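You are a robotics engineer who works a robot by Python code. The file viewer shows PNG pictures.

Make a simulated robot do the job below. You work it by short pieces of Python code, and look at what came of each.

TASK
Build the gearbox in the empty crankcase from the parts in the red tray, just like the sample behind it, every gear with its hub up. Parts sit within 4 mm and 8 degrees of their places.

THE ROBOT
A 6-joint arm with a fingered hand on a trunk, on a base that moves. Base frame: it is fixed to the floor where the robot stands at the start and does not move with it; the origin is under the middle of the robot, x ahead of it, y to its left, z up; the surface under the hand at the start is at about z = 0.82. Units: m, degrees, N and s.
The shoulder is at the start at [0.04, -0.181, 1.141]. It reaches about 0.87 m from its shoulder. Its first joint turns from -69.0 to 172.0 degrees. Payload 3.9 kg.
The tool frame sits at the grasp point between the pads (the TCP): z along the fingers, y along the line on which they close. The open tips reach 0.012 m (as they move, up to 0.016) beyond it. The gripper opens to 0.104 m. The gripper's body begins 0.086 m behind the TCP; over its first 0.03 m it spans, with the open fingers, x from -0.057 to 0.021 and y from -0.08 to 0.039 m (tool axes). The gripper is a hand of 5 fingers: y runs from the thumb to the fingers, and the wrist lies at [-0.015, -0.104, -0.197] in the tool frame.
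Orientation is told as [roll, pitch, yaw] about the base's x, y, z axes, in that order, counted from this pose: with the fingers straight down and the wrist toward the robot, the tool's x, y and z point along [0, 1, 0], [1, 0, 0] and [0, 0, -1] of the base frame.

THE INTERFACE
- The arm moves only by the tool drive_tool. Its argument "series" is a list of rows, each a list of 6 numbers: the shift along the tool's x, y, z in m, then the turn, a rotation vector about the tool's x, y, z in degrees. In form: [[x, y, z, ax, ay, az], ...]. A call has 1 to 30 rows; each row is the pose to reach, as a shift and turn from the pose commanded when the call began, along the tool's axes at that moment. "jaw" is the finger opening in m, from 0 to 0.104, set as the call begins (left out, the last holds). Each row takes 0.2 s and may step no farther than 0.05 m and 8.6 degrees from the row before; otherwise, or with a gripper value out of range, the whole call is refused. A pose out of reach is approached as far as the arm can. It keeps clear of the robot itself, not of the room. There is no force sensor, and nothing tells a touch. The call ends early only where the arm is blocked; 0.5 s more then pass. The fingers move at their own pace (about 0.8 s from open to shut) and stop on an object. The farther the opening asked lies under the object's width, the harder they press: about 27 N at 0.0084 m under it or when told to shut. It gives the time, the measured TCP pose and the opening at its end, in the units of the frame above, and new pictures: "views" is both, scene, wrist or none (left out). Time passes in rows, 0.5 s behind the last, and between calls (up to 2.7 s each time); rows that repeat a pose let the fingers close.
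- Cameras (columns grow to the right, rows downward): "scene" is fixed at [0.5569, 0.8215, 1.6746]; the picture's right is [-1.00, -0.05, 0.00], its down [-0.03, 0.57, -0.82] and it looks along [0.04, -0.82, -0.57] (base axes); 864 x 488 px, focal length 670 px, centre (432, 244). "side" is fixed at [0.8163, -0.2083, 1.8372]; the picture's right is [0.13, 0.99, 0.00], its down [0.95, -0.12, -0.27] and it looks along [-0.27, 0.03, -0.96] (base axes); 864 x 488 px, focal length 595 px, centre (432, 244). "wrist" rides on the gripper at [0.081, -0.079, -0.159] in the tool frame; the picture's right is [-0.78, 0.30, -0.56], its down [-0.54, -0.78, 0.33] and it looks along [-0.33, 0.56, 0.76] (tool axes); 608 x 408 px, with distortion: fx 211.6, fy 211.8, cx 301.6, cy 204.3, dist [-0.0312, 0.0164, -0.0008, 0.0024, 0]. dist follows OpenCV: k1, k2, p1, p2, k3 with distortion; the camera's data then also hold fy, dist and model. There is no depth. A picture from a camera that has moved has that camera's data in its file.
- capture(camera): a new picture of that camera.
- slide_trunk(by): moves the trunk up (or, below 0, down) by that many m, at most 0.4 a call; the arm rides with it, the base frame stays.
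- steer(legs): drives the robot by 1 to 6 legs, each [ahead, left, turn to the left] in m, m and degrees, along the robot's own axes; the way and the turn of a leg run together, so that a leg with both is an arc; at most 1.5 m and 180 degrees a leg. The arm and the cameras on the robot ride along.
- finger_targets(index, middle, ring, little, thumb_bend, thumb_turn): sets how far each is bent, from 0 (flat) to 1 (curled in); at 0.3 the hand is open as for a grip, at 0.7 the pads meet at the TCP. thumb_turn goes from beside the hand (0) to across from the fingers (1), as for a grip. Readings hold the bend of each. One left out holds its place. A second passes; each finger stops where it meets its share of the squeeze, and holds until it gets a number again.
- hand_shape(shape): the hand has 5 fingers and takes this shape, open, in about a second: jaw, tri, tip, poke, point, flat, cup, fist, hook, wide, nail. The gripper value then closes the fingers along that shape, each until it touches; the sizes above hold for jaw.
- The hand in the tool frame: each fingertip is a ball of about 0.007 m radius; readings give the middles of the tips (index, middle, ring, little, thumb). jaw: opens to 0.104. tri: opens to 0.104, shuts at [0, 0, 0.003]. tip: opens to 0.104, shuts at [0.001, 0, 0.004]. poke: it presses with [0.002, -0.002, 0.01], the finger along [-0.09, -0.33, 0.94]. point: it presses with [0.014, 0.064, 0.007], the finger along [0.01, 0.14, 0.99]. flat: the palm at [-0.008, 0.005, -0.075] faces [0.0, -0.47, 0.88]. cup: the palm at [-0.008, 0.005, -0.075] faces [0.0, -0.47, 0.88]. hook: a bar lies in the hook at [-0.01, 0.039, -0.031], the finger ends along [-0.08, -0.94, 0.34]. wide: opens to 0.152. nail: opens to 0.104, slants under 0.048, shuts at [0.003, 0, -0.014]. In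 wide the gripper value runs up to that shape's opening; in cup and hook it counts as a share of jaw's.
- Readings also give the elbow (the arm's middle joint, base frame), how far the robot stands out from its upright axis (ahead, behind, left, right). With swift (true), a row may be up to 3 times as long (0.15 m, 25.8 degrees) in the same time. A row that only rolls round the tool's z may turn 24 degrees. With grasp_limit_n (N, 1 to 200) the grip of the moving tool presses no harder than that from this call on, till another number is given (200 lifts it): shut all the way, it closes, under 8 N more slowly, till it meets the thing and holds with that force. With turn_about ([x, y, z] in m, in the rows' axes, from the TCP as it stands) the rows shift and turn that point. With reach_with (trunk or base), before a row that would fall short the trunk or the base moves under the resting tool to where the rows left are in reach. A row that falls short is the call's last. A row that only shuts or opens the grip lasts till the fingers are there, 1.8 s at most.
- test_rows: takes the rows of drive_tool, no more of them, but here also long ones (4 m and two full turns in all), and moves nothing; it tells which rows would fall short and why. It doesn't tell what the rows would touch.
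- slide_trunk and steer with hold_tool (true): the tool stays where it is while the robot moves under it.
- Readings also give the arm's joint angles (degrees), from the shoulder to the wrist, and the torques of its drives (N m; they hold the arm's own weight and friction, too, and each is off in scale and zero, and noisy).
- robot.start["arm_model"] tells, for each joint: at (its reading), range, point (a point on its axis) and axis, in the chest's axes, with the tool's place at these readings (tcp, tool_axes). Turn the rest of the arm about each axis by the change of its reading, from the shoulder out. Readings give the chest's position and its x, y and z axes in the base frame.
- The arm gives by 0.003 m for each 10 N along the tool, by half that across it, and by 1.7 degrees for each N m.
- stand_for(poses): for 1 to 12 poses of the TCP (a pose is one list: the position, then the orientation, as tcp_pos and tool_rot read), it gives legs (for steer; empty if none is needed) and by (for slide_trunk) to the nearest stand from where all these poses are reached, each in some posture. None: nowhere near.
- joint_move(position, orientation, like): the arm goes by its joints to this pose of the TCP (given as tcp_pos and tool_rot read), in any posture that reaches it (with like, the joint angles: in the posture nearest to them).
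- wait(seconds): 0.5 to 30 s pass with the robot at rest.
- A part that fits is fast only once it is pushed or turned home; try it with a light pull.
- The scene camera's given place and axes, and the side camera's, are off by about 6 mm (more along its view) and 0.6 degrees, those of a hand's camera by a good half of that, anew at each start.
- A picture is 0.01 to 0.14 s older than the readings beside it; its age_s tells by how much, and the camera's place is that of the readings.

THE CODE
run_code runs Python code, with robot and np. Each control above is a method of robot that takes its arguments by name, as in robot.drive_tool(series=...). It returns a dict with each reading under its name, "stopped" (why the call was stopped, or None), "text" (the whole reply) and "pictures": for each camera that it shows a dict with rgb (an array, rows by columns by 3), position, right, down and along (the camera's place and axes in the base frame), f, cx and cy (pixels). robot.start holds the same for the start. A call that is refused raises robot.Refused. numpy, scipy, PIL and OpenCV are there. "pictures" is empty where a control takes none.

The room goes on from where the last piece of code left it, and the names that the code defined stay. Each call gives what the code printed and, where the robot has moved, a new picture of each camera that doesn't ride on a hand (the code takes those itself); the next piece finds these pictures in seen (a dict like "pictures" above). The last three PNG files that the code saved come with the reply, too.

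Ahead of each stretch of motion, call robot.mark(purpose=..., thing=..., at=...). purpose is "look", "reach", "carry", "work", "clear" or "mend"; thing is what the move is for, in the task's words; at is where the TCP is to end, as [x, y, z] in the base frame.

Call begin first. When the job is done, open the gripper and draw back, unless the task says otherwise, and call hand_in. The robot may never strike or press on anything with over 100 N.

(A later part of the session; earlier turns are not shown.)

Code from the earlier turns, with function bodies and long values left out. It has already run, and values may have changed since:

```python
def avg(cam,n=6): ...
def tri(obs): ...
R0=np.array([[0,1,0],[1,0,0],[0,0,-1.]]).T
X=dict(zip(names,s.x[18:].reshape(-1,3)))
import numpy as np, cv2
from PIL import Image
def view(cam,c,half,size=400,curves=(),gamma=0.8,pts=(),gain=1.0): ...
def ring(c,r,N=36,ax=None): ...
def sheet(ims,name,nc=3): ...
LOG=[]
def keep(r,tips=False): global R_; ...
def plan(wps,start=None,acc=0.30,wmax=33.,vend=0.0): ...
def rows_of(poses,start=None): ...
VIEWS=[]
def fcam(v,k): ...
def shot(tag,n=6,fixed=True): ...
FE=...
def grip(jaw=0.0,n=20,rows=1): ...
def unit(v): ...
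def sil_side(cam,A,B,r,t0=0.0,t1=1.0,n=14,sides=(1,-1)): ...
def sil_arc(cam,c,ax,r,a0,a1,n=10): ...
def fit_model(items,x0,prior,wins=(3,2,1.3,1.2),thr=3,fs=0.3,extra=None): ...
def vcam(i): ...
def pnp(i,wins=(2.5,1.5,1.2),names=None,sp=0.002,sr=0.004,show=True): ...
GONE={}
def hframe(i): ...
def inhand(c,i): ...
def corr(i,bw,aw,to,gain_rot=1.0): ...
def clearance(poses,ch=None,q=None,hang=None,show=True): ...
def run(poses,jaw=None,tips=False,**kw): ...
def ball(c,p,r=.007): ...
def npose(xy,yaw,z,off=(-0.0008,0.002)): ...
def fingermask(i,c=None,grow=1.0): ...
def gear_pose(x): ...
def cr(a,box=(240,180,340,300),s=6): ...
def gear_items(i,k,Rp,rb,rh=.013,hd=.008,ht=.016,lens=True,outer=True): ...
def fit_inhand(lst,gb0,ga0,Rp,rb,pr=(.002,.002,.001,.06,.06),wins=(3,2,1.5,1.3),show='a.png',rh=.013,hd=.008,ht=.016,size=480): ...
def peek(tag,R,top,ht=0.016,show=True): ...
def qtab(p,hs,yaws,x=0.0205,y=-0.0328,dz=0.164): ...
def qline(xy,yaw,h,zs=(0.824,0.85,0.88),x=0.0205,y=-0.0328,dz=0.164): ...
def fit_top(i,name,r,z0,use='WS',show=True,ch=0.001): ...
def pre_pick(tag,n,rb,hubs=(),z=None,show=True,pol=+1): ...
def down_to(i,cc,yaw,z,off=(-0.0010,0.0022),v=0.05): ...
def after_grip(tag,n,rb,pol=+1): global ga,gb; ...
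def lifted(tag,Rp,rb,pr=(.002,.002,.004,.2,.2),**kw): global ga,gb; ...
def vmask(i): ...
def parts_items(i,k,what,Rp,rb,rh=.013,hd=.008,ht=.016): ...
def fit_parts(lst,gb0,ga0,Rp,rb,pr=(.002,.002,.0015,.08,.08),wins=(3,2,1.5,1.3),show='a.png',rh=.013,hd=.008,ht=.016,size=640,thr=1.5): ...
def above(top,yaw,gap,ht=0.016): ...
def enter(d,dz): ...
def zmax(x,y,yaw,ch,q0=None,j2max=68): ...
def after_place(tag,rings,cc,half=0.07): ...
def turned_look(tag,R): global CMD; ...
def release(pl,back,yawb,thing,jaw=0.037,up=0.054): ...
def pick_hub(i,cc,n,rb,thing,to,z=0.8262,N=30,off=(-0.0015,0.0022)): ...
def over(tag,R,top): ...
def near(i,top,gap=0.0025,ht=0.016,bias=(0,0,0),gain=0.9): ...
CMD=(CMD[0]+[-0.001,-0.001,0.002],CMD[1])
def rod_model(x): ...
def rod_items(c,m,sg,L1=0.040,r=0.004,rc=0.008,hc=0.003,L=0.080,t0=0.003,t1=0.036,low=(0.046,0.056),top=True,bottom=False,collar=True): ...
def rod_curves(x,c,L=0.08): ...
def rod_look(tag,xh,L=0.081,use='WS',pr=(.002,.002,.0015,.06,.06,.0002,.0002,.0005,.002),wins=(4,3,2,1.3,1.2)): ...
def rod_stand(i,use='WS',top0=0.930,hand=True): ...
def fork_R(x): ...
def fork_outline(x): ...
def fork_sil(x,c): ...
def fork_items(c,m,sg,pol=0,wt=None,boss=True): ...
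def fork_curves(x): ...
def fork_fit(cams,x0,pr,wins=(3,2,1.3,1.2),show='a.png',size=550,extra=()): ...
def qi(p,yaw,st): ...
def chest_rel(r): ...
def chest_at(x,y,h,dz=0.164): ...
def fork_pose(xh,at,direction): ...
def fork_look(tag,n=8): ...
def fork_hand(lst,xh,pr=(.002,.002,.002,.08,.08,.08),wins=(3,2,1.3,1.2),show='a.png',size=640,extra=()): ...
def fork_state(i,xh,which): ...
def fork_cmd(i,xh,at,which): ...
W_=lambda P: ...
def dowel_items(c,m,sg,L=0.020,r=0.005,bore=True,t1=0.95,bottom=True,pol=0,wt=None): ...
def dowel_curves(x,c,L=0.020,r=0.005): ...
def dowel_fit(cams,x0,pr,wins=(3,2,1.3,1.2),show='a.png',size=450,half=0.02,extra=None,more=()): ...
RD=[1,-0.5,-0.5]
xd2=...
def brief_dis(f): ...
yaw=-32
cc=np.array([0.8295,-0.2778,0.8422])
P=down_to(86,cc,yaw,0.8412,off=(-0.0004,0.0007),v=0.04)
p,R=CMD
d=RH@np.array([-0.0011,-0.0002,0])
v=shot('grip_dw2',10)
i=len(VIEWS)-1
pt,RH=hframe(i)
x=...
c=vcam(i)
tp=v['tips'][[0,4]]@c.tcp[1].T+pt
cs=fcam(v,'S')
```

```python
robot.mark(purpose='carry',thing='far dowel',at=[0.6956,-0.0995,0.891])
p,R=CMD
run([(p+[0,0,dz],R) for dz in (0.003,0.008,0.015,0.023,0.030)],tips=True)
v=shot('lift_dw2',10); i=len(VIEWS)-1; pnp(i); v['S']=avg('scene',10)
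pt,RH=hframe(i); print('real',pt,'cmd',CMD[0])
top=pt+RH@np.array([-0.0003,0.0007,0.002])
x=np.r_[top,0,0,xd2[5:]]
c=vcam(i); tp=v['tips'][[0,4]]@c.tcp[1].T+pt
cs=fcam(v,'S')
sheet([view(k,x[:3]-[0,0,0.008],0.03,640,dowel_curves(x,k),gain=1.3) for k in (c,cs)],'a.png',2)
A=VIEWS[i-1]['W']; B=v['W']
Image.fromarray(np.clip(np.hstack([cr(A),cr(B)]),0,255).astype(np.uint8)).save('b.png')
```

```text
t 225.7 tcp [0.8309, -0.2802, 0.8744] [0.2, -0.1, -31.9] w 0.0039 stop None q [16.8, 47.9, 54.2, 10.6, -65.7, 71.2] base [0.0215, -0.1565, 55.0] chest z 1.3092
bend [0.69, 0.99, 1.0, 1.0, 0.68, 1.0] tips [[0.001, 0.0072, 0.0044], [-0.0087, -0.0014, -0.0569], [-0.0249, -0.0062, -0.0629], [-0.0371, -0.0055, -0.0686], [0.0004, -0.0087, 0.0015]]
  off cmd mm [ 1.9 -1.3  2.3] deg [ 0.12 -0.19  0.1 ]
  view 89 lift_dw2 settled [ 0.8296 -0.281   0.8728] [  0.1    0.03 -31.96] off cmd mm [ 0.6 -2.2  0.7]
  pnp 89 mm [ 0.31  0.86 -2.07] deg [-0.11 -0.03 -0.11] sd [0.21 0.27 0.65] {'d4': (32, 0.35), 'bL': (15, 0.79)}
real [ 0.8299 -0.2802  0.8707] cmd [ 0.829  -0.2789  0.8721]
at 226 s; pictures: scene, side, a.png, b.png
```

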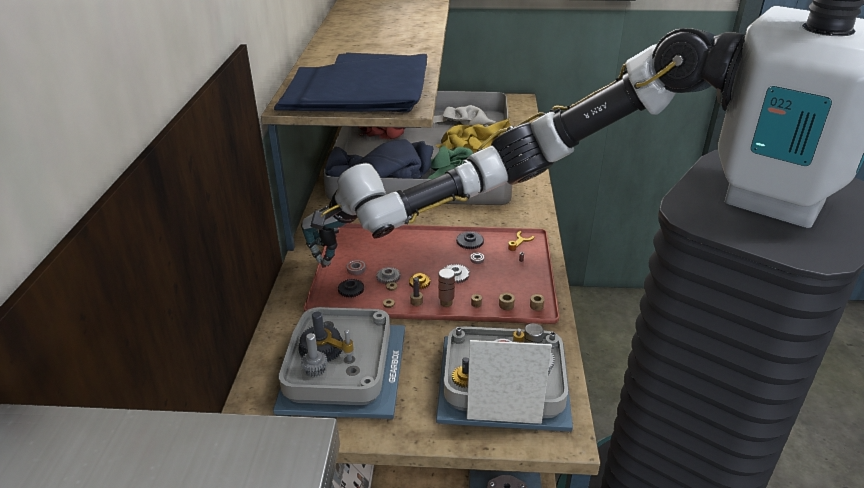

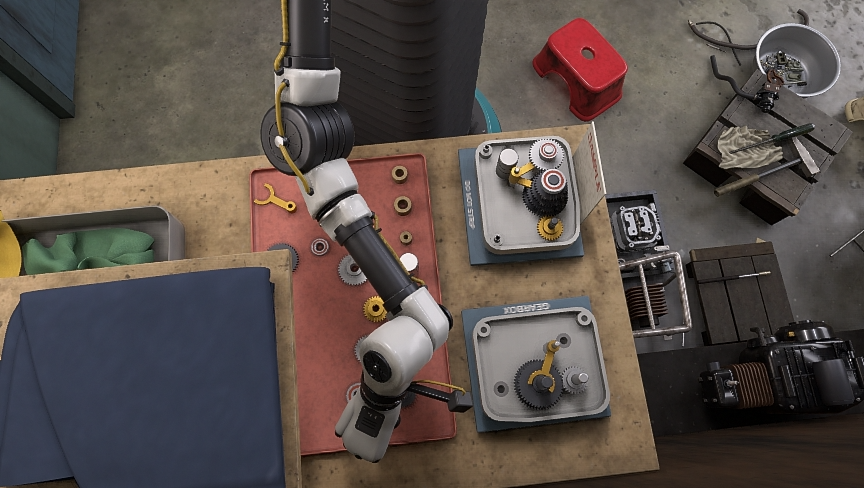

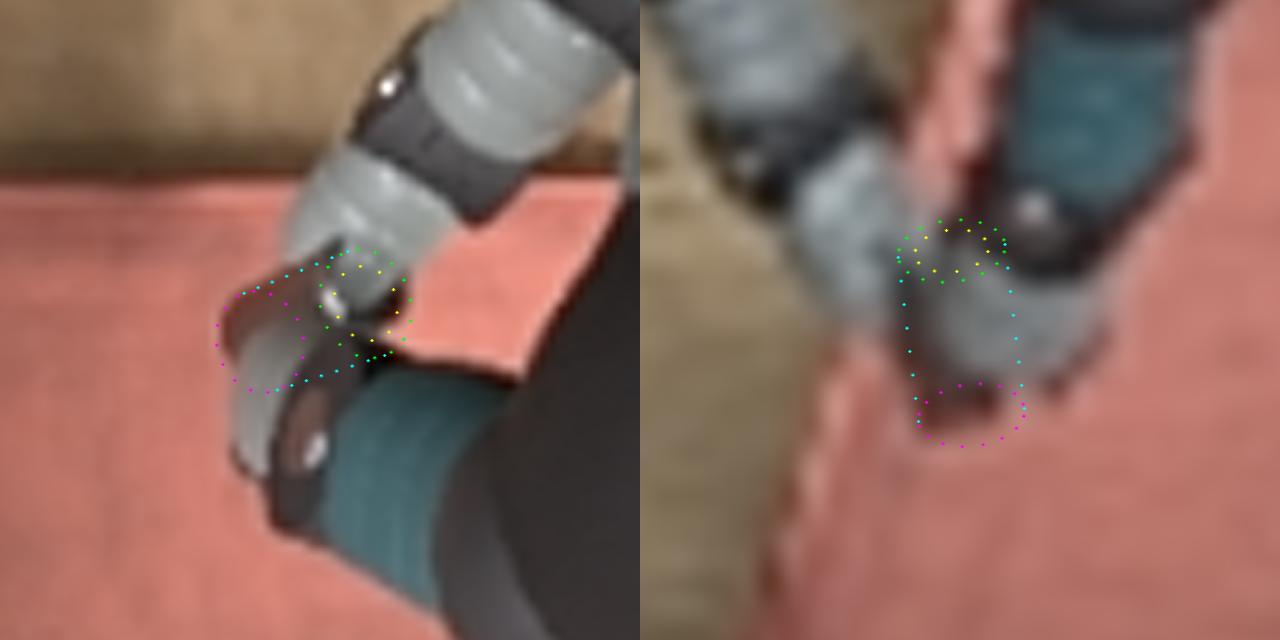

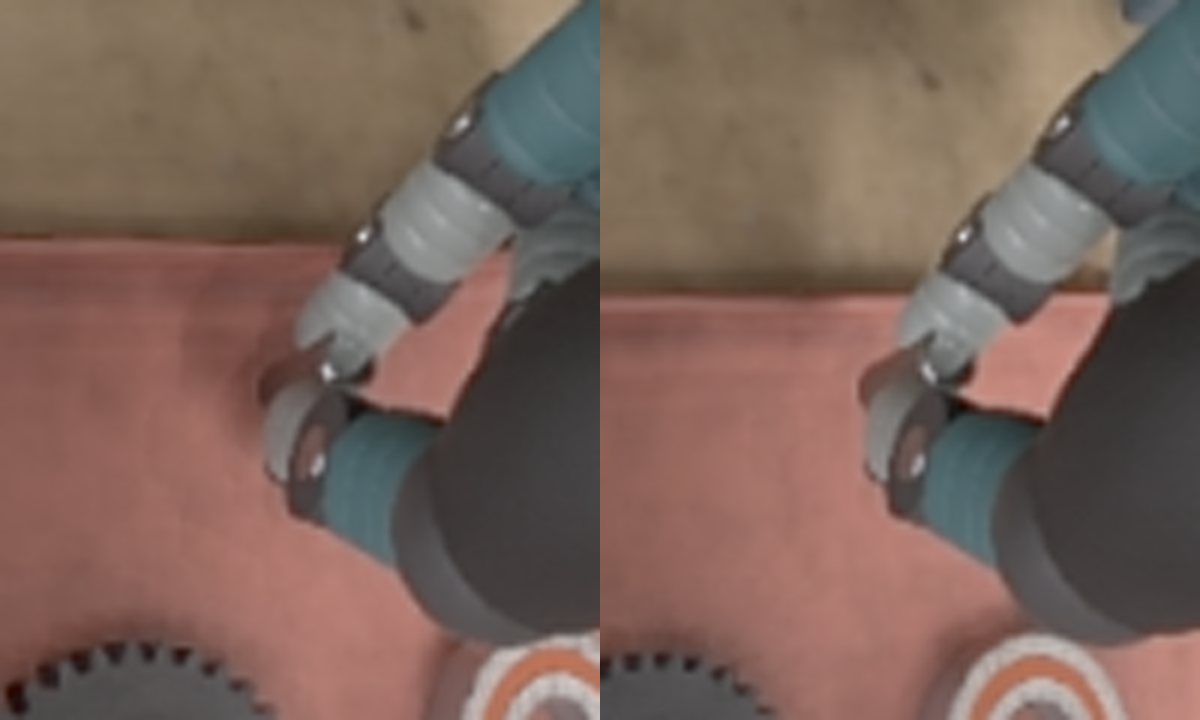

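```python
print(X['h_dA'],FE['h_dA'],X['m_dA'])
db=np.array([0.0003,0.0009,-0.018])
for yw in (0,-5,-10,-15):
    tg=npose(X['h_dA'],yw,0.904,off=db[:2])
    P=plan([(np.array([0.80,-0.245,0.915]),-26,0.12,0.03),(tg+[0.01,-0.02,0.018],yw,0.15,0.015),(tg,yw,0.06)],acc=0.25)
    q=clearance(P+[(tg-[0,0,0.016],P[-1][1])])
print(robot.test_rows(series=rows_of(P))['text'][:200])
```

```text
[ 0.6956 -0.0995  0.879 ] [(np.float64(0.004980125768005327), 1, None, None)] [ 0.5498 -0.0554  0.8898]
rows 13 err 0.0 qmin [  1.  36.  55.   5. -78.  59.] qmax [ 17.  52.  97.  17. -66.  74.] qend [  4.  36.  93.   5. -76.  59.] near {}
rows 13 err 0.0 qmin [  3.  34.  55.   2. -81.  62.] qmax [ 17.  52.  96.  16. -66.  74.] qend [  6.  34.  92.   2. -79.  62.] near {}
rows 13 err 0.0 qmin [  4.  33.  55.  -1. -84.  65.] qmax [ 17.  52.  94.  16. -66.  74.] qend [  8.  33.  90.  -1. -81.  65.] near {}
rows 13 err 0.0 qmin [  5.  31.  55.  -4. -87.  68.] qmax [ 16.  52.  93.  16. -66.  75.] qend [  9.  31.  89.  -4. -84.  68.] near {}
every row is in reach
fingertips at the last pose, as now bent (base frame): [[0.704, -0.102, 0.901], [0.691, -0.108, 0.962], [0.683, -0.124, 0.968], [0.68, -0.135, 0.974], [0.687, -0.099, 0.903]]
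at 226 s; pictures: scene, side
```

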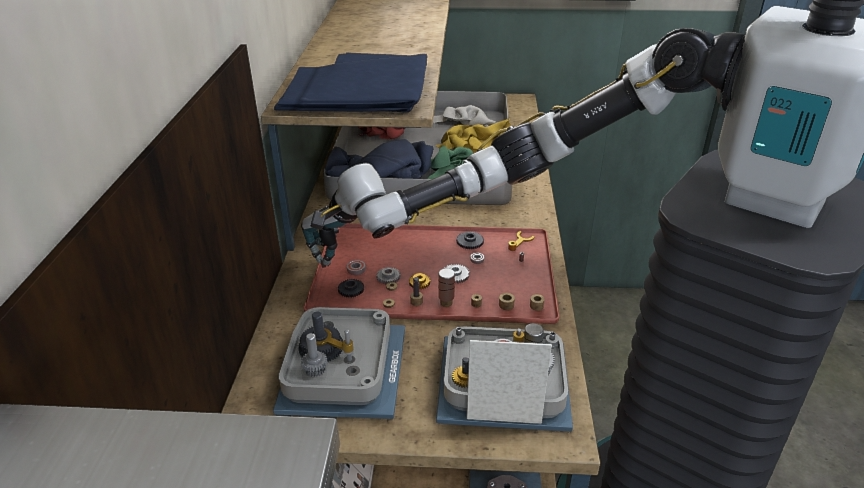

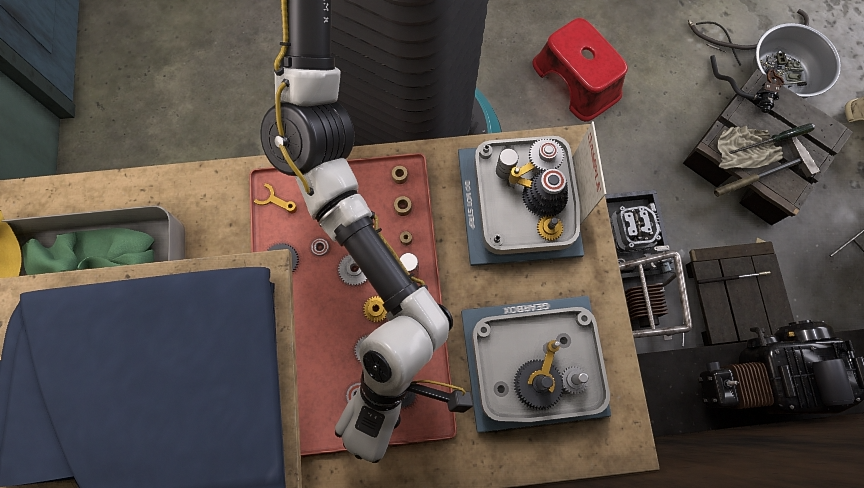

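```python
yaw=5
tg=npose(X['h_dA'],yaw,0.905,off=db[:2])
P=plan([(np.array([0.805,-0.25,0.912]),-26,0.12,0.03),(tg+[0.008,-0.016,0.016],yaw,0.15,0.015),(tg,yaw,0.06)],acc=0.25)
clearance(P)
run(P,tips=True)
v=shot('over_dA',12); i=len(VIEWS)-1; v['S']=avg('scene',12)
pt,RH=hframe(i)
v['held']=[np.vstack([ring(pt+RH@db,0.007,12),ring(pt+RH@(db+[0,0,0.02]),0.007,12)])]
pnp(i)
pt,RH=hframe(i); print('real',pt,'cmd',CMD[0],'bottom-hole',(pt+RH@db-X['h_dA'])*1000)
x=np.r_[pt+RH@(db+[0,0,0.02]),0,0,0,0,0]
c=vcam(i); cs=fcam(v,'S')
sheet([view(k,x[:3]-[0,0,0.016],0.028,640,dowel_curves(x,k)+[ring(X['h_dA'],0.005,20)],gain=1.1) for k in (c,cs)],'a.png',2)
A=VIEWS[i-1]['W']; B=v['W']
Image.fromarray(np.clip(np.hstack([cr(A),cr(B)]),0,255).astype(np.uint8)).save('b.png')
```

```text
rows 11 err 0.0 qmin [ -0.  40.  55.  10. -75.  56.] qmax [ 16.  52.  98.  17. -66.  73.] qend [  3.  40.  96.  10. -75.  56.] near {}
t 229.0 tcp [0.6978, -0.0997, 0.9037] [-0.1, 0.0, 4.7] w 0.0038 stop None q [3.0, 40.1, 96.3, 9.9, -75.8, 56.1] base [0.0215, -0.1565, 55.0] chest z 1.3084
bend [0.68, 0.99, 1.0, 1.0, 0.68, 1.0] tips [[0.001, 0.0072, 0.0044], [-0.0087, -0.0014, -0.0569], [-0.0253, -0.0048, -0.0641], [-0.0371, -0.0055, -0.0686], [0.0008, -0.0088, 0.0026]]
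  off cmd mm [ 2.4  0.8 -1.3] deg [-0.1  -0.01 -0.3 ]
  view 90 over_dA settled [ 0.6974 -0.099   0.9035] [-0.1   0.14  4.65] off cmd mm [ 2.   1.5 -1.5]
  pnp 90 mm [ 0.65 -0.9   0.62] deg [-0.03 -0.12  0.02] sd [0.09 0.14 0.1 ] {'h_kick': (32, 0.06), 'h_drum': (32, 0.09), 'h_dB': (32, 0.13), 'gold': (32, 0.14), 'ringA': (32, 0.09), 'ringB': (22, 0.11), 's3b': (32, 0.09)}
real [ 0.6981 -0.0999  0.9041] cmd [ 0.6954 -0.1005  0.905 ] bottom-hole [2.6571 0.5418 7.1154]
at 229 s; pictures: scene, side, a.png, b.png
```

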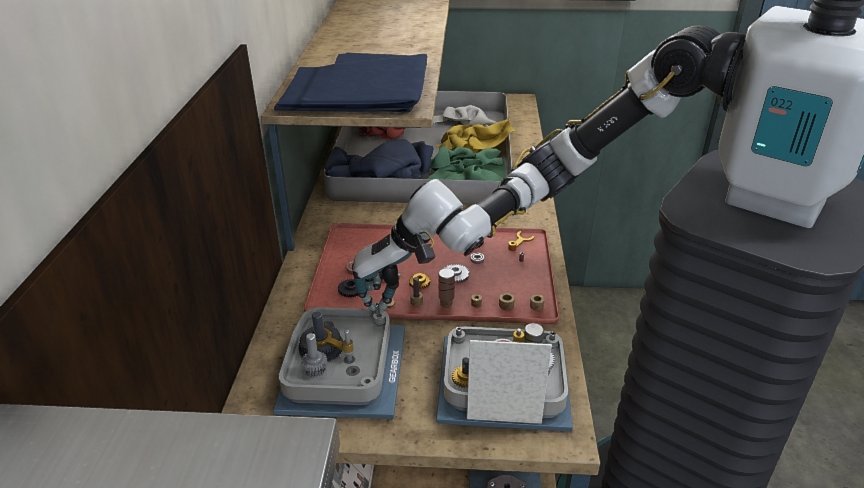

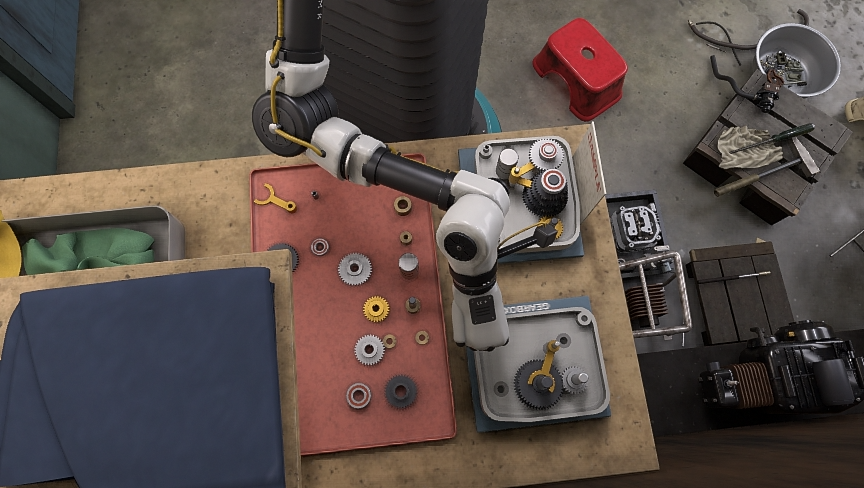

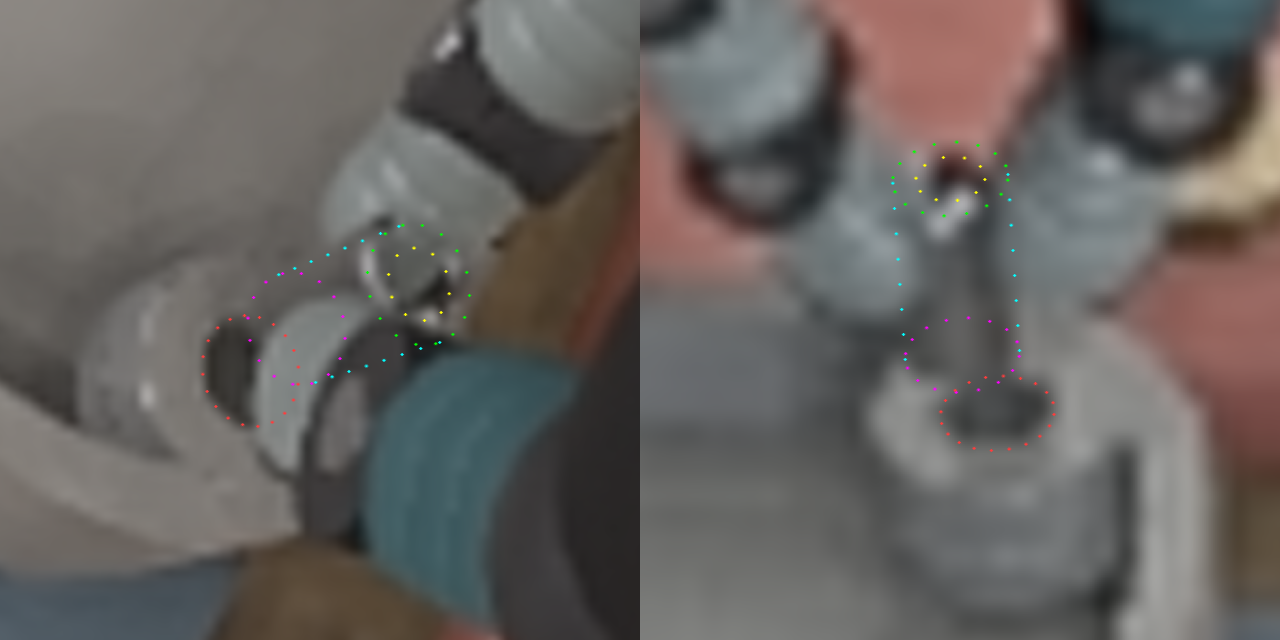

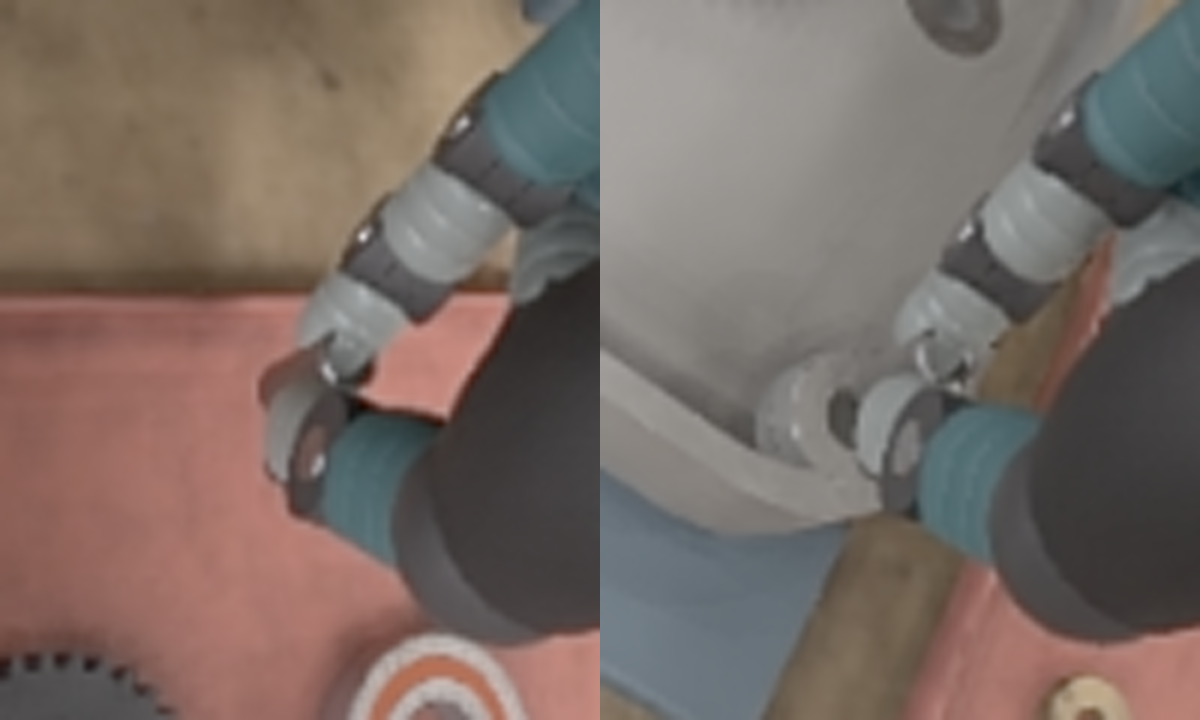

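```python
def stretch(im,lo=2,hi=98):
    a=np.asarray(im).astype(float); l,h=np.percentile(a,lo),np.percentile(a,hi)
    return Image.fromarray(np.clip((a-l)/(h-l)*255,0,255).astype(np.uint8))
xw=np.r_[db+[0,0,0.02],0,0,0,0,0]
ims=[]
for i,k in ((87,'W'),(89,'W'),(90,'W'),(89,'S'),(90,'S')):
    c=inhand(vcam(i) if k=='W' else fcam(VIEWS[i],k),i)
    im=view(c,xw[:3]-[0,0,0.011],0.016,480,dowel_curves(xw,c),gain=1.2)
    ims.append(im)
print(type(ims[0]))
sheet(ims,'a.png',3)
```

```text
<class 'numpy.ndarray'>
at 229 s; pictures: a.png
```

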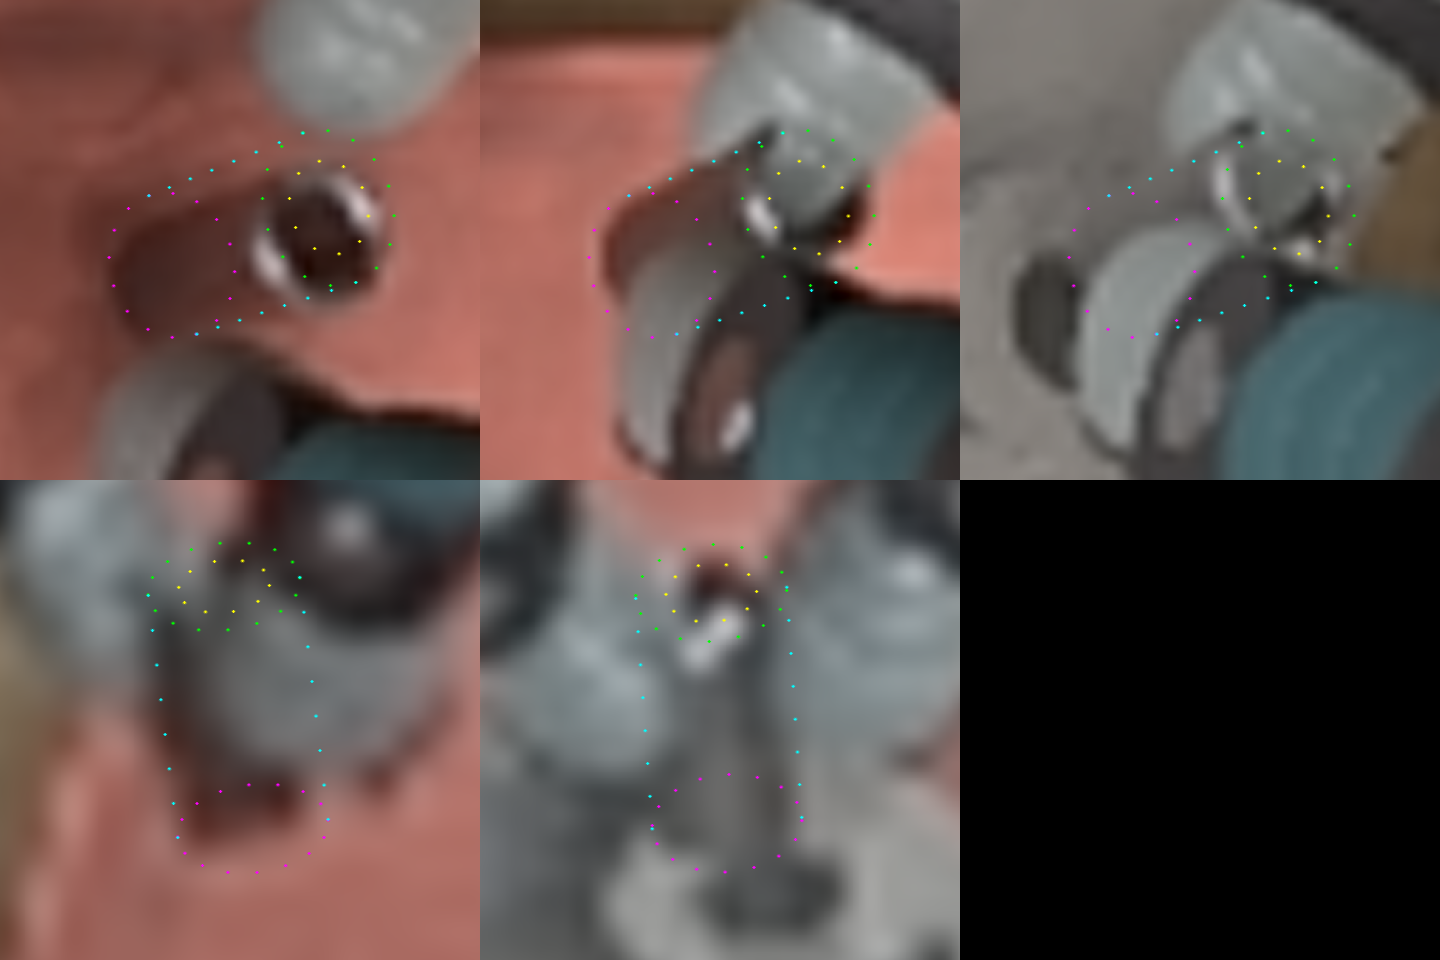

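```python
import cv2
def tipmask(i,c,r=0.0078):
    m=np.zeros(c.img.shape[:2],np.uint8)
    v=VIEWS[i]
    for t in v['tips'][[0,4]]:
        ph=R0@t
        for s in np.linspace(0,1,6):
            q=ph+s*np.array([np.sign(ph[0])*0.010,0,0.016])
            uv=c.proj(ball(c,q,r)); cv2.fillConvexPoly(m,cv2.convexHull(np.round(uv*16-8).astype(np.int32)),1,shift=4)
    return m
def polymask(c,keep):
    m=np.ones(c.img.shape[:2],np.uint8); return m
c89=inhand(vcam(89),89); s89=inhand(fcam(VIEWS[89],'S'),89); s90=inhand(fcam(VIEWS[90],'S'),90); c90=inhand(vcam(90),90)
def dw_axis(x): return unit(np.array([x[3],x[4],1.0]))
def it_side(c,t0,t1,side,pol,wt,sg,n=8): return (c,None,lambda x,c:sil_side(c,x[:3]-0.02*dw_axis(x),x[:3],0.0048,t0,t1,n,(side,)),pol,wt,sg)
def it_arc(c,dz,r,a0,a1,pol,wt,sg,n=6): return (c,None,lambda x,c:sil_arc(c,x[:3]-dz*dw_axis(x),dw_axis(x),r,a0,a1,n),pol,wt,sg)
x0=np.r_[0.0003,0.0015,0.002,0,0.03]
# show the parametrisation
for c in (c89,s90):
    for sd_ in (1,-1): print(sd_,np.round(c.proj(sil_side(c,x0[:3]-0.02*dw_axis(x0),x0[:3],0.0048,0.1,0.9,2,(sd_,))[0]),1).tolist())
    print('arc',np.round(c.proj(sil_arc(c,x0[:3],dw_axis(x0),0.0048,0,270,4)[0]),1).tolist(), np.round(c.proj(x0[None,:3]),1))
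```

```text
1 [[285.9, 240.3], [294.5, 236.4]]
-1 [[289.7, 250.0], [298.7, 246.7]]
arc [[293.4, 242.8], [299.9, 246.2], [302.0, 239.3], [295.7, 235.9]] [[297.8 241. ]]
1 [[374.8, 312.2], [374.3, 305.6]]
-1 [[380.1, 311.7], [379.6, 305.2]]
arc [[377.0, 306.3], [379.6, 304.3], [376.8, 302.8], [374.3, 304.8]] [[376.9 304.6]]
at 229 s; pictures: none, as the robot has not moved
```

```python
items=[it_side(c89,0.08,0.5,1,1,RD,0.3),it_arc(c89,0.0192,0.0048,-80,-5,1,RD,0.3),it_arc(c89,0.0,0.0048,125,175,1,RD,0.3,4),
       it_side(s90,0.04,0.22,-1,1,None,0.4,4),it_side(s90,0.04,0.1,1,1,None,0.5,2),it_arc(s90,0.0192,0.0048,-70,-15,1,None,0.4,4),
       it_side(s89,0.05,0.35,1,1,RD,0.6,4),it_arc(s89,0.0192,0.0048,-60,60,1,RD,0.6,5)]
x,sd,st,E=fit_model(items,x0,[0.001,0.0015,0.001,0.05,0.08],(1.5,1.2,1.0),1.5)
print(np.round(x[:3]*1000,2),np.round(np.degrees(x[3:]),1),'sd',np.round(sd[:3]*1000,2),np.round(np.degrees(sd[3:]),1),st)
print('bottom',np.round((x[:3]-0.02*dw_axis(x))*1000,2))
xw=np.r_[x,-0.0002,-0.0008,0.0003]
EE={id(c89):np.vstack(E[:3]),id(s90):np.vstack(E[3:6]),id(s89):np.vstack(E[6:])}
sheet([view(c,xw[:3]-[0,0,0.011],0.016,480,dowel_curves(xw,c),gain=1.2,pts=EE.get(id(c),())) for c in (c89,c90,s89,s90)],'a.png',2)
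```

```text
[1.18 1.74 2.26] [2.2 4.1] sd [0.53 0.34 0.48] [1.8 0.9] [(7, 0.3), (6, 0.2), (3, 0.46), (4, 0.05), (0, None), (4, 0.23), (4, 0.32), (3, 0.63)]
bottom [  0.43   0.32 -17.68]
at 229 s; pictures: a.png
```

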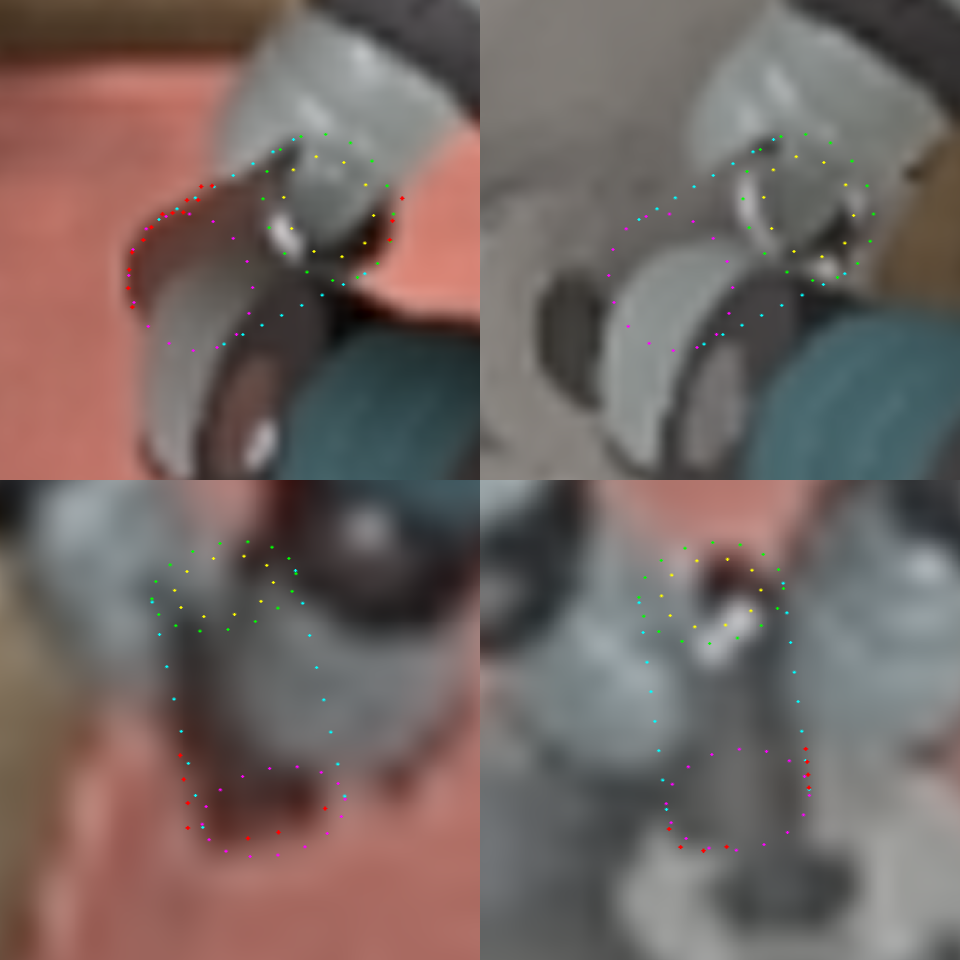

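```python
db=np.array([0.0004,0.0003,-0.0177]); da=unit(np.array([np.radians(1.3),np.radians(3.6),1]))
def dw_state(tag,H,show=True):
    v=shot(tag,10); i=len(VIEWS)-1; v['S']=avg('scene',12)
    pt,RH=hframe(i)
    v['held']=[np.vstack([ring(pt+RH@db,0.007,12),ring(pt+RH@(db+0.02*da),0.007,12)])]
    pnp(i,show=show)
    pt,RH=hframe(i); print('  real',np.round(pt,4),'-cmd',np.round((pt-CMD[0])*1000,1),'bottom-hole',np.round((pt+RH@db-H)*1000,2),'axis',np.round(np.degrees(RH@da)[:2],1),'torq',R_['joint torques'])
    a=RH@da; x=np.r_[pt+RH@(db+0.02*da),a[0],a[1],-0.0002,-0.0008,0.0003]
    sheet([view(k,H+[0,0,0.008],0.024,640,dowel_curves(x,k)+[ring(H,0.005,20)],gain=1.15) for k in (vcam(i),fcam(v,'S'))],'a.png',2)
    return i
i=90; H=X['h_dA']
pt,RH=hframe(i)
pc,Rc=corr(i,pt+RH@db,RH@da,H+[0,0,0.002])
run(plan([(pc+[0,0,0.003],Rc,0.03,0.002),(pc,Rc,0.02)]))
i=dw_state('near_dA',H)
```

```text
t 229.9 tcp [0.6933, -0.1022, 0.8993] [3.8, -1.4, 5.1] w 0.0035 stop None q [-2.1, 42.9, 98.6, 11.8, -70.0, 61.3] base [0.0215, -0.1565, 55.0] chest z 1.3084
  off cmd mm [ 1.  -0.6 -0.2] deg [ 0.08 -0.05  0.15]
  view 91 near_dA settled [ 0.6942 -0.1027  0.8997] [ 3.67 -1.38  5.22] off cmd mm [ 1.9 -1.1  0.2]
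  pnp 91 mm [-0.44  0.07 -0.7 ] deg [ 0.06 -0.01 -0.06] sd [0.09 0.16 0.09] {'h_kick': (32, 0.08), 'h_drum': (32, 0.13), 'h_dB': (32, 0.1), 'gold': (32, 0.15), 'ringA': (32, 0.07), 'ringB': (15, 0.06), 's3b': (16, 0.15)}
  real [ 0.6937 -0.1026  0.899 ] -cmd [ 1.4 -1.  -0.5] bottom-hole [-1.2  -1.53  2.34] axis [-0.1 -0.1] torq [8.92, 12.11, -0.59, 5.44, -1.29, 0.48, 0.05]
at 230 s; pictures: scene, side, a.png
```

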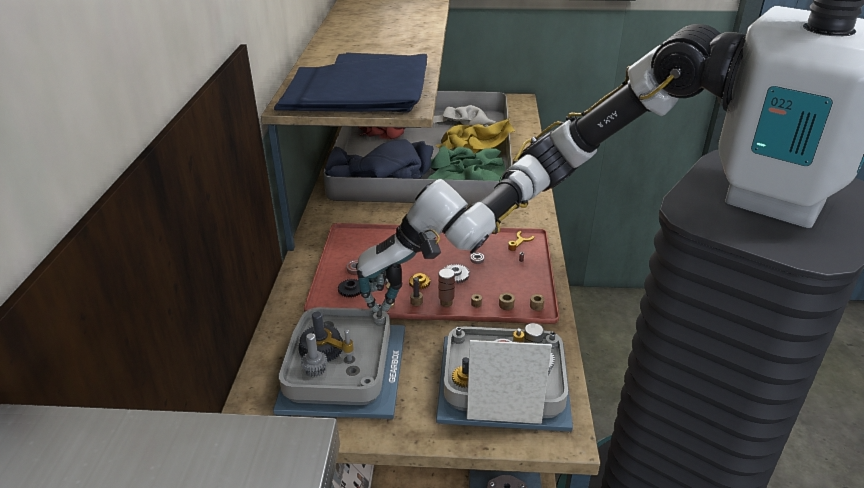

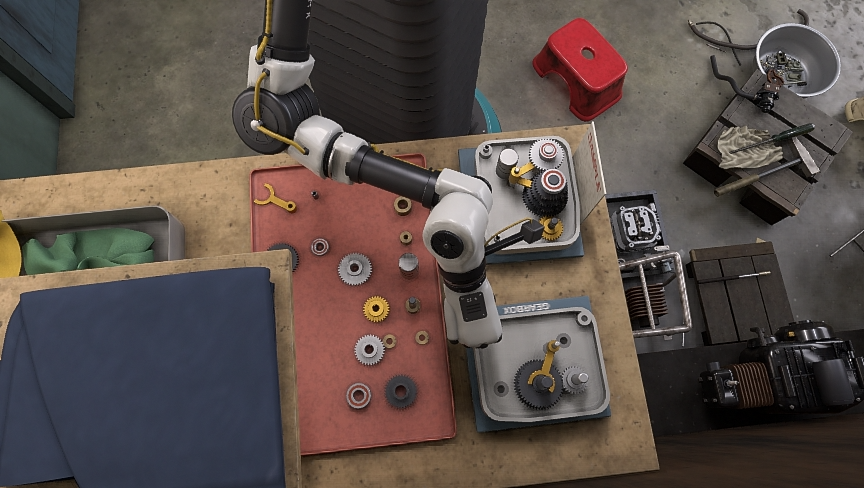

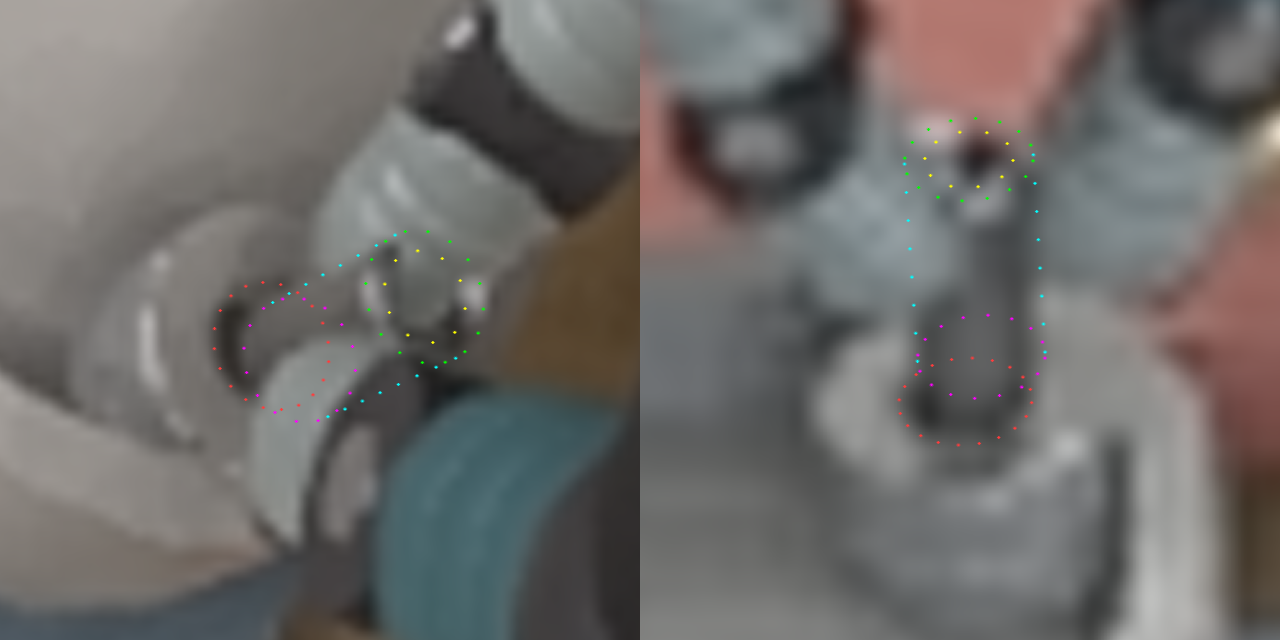

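```python
p,R=CMD
run([(p+[0.0012,0.0015,-0.0005],R),(p+[0.0012,0.0015,-0.0011],R)])
i=dw_state('near_dA2',H)
```

```text
t 230.4 tcp [0.6952, -0.1012, 0.8996] [3.7, -1.4, 5.2] w 0.0026 stop None q [-1.4, 42.4, 98.0, 11.6, -70.1, 60.7] base [0.0215, -0.1565, 55.0] chest z 1.3084
  off cmd mm [ 1.7 -1.1  1.2] deg [-0.02 -0.06  0.24]
  view 92 near_dA2 settled [ 0.6952 -0.1013  0.8987] [ 3.71 -1.35  5.12] off cmd mm [ 1.7 -1.2  0.3]
  pnp 92 mm [-0.07  0.55 -0.07] deg [-0.03  0.01  0.04] sd [0.09 0.16 0.09] {'h_kick': (32, 0.07), 'h_drum': (32, 0.06), 'h_dB': (32, 0.1), 'gold': (32, 0.18), 'ringA': (32, 0.15), 'ringB': (19, 0.12), 's3b': (17, 0.14)}
  real [ 0.6951 -0.1008  0.8986] -cmd [ 1.6 -0.7  0.2] bottom-hole [0.16 0.29 1.97] axis [-0.  -0.1] torq [9.55, 11.38, -0.49, 5.31, -1.37, 0.54, 0.05]
at 230 s; pictures: scene, side, a.png
```

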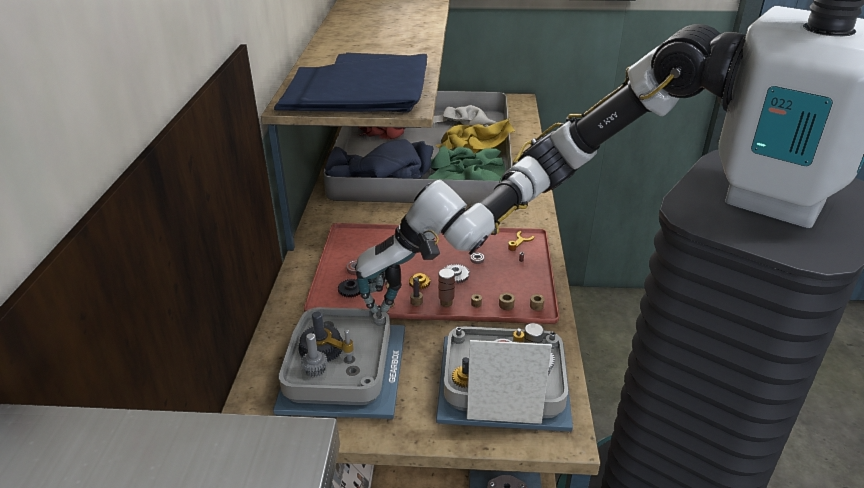

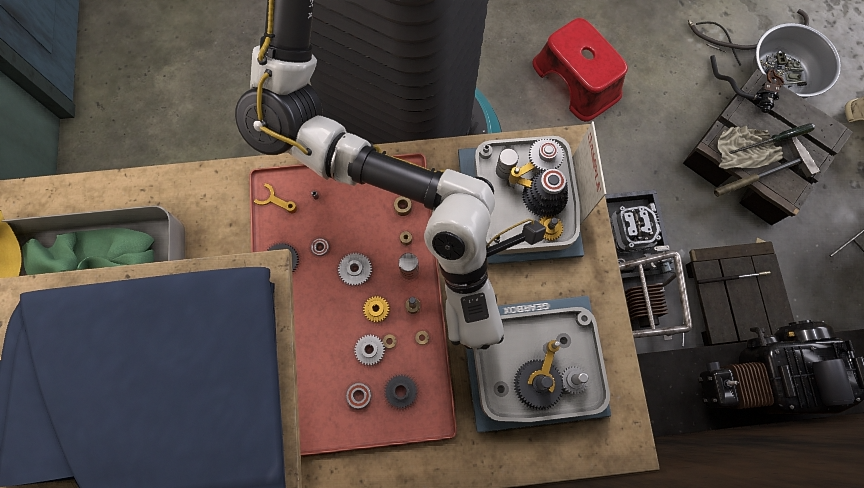

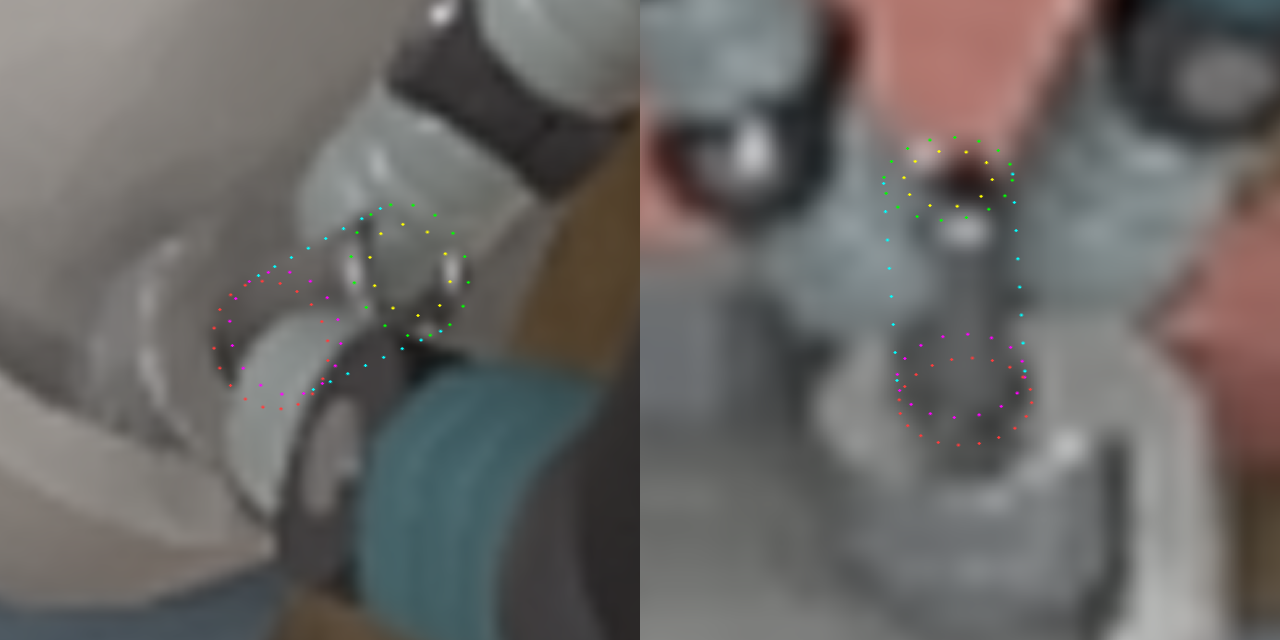

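```python
enter((-0.0001,-0.0002),0.008)
i=dw_state('in_dA',H)
print(R_['fingertips'])
```

```text
t 231.4 tcp [0.6945, -0.1017, 0.8917] [3.7, -1.6, 5.2] w 0.0023 stop None q [-1.4, 41.4, 97.1, 10.6, -69.1, 60.4] base [0.0215, -0.1565, 55.0] chest z 1.3084
  off cmd mm [ 1.1 -1.4  1.3] deg [-0.   -0.26  0.24]
  view 93 in_dA settled [ 0.6964 -0.1003  0.8908] [ 3.61 -1.45  5.27] off cmd mm [ 3.1 -0.   0.4]
  pnp 93 mm [-1.8  -0.69  0.23] deg [ 0.05  0.01 -0.12] sd [0.09 0.16 0.09] {'h_kick': (32, 0.09), 'h_drum': (32, 0.08), 'h_dB': (32, 0.09), 'gold': (32, 0.28), 'ringA': (32, 0.13), 'ringB': (16, 0.1), 's3b': (12, 0.17)}
  real [ 0.6946 -0.101   0.891 ] -cmd [ 1.3 -0.7  0.6] bottom-hole [-0.26  0.03 -5.66] axis [-0.1 -0.1] torq [7.97, 10.06, -0.67, 5.25, -0.95, 0.32, 0.04]
[[0.0014, 0.0074, 0.0043], [-0.0087, -0.0014, -0.0569], [-0.0253, -0.0048, -0.0641], [-0.0371, -0.0055, -0.0686], [-0.0006, -0.0089, 0.002]]
at 231 s; pictures: scene, side, a.png
```

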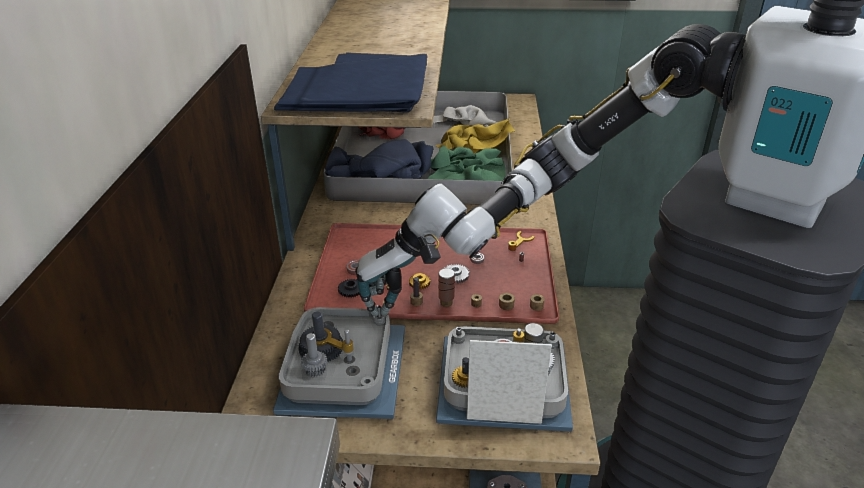

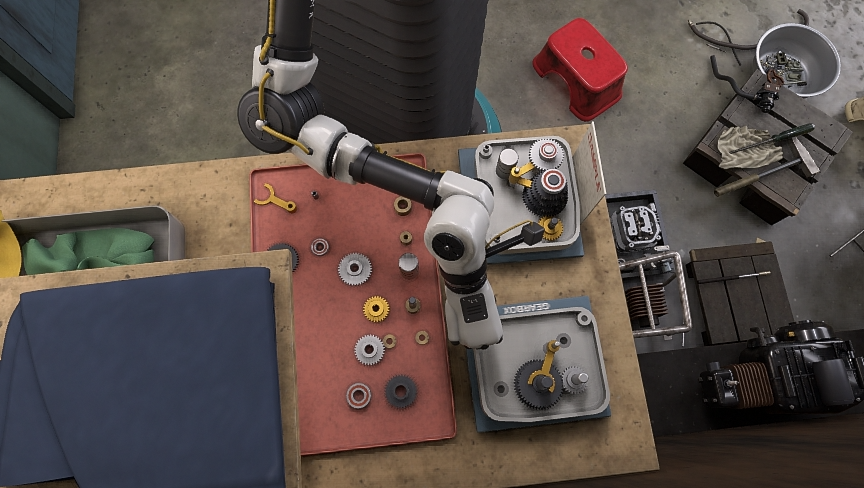

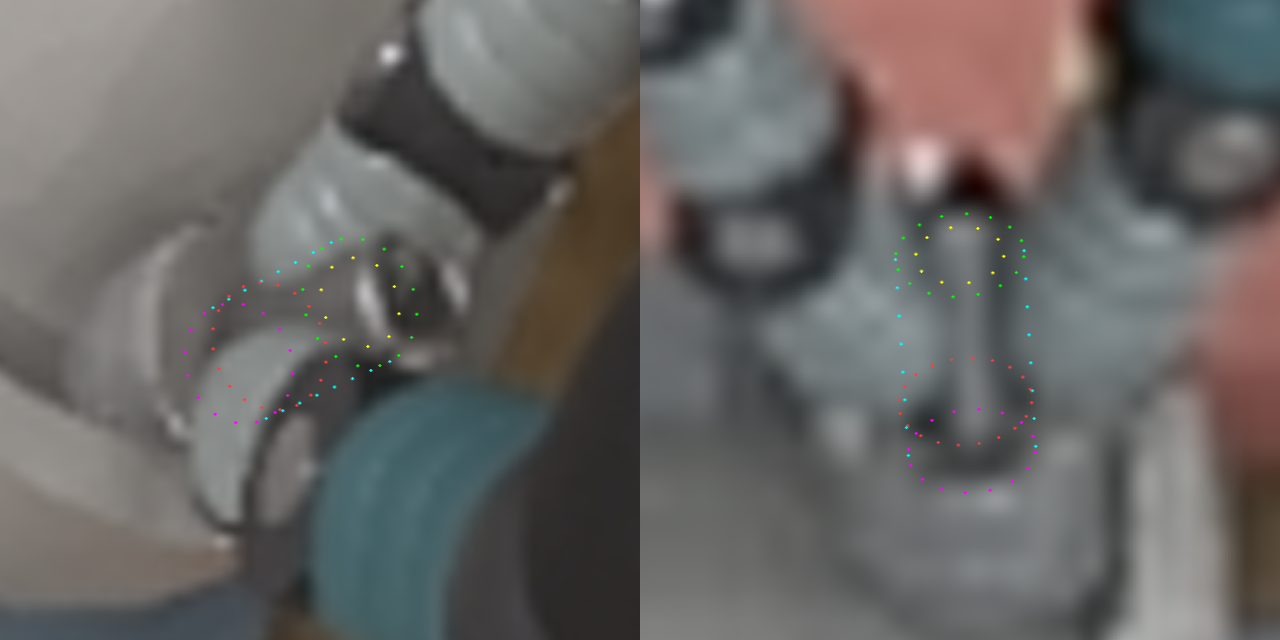

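```python
i=93; c=vcam(i); cs=fcam(VIEWS[i],'S')
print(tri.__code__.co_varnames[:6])
def crops(x,ims=None,half=0.02,cen=None,size=640):
    return [view(k,H+[0,0,0.012] if cen is None else cen,half,size,dowel_curves(x,k)+[ring(H,0.005,20)],gain=1.3) for k in (c,cs)]
x=np.r_[H+[0,0,0.0195],0,0,-0.0002,-0.0008,0.0003]
raw=[np.asarray(stretch(view(k,H+[0,0,0.012],0.02,640))) for k in (c,cs)]
sheet(crops(x)+raw,'a.png',2)
```

```text
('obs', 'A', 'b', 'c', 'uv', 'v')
at 231 s; pictures: a.png
```

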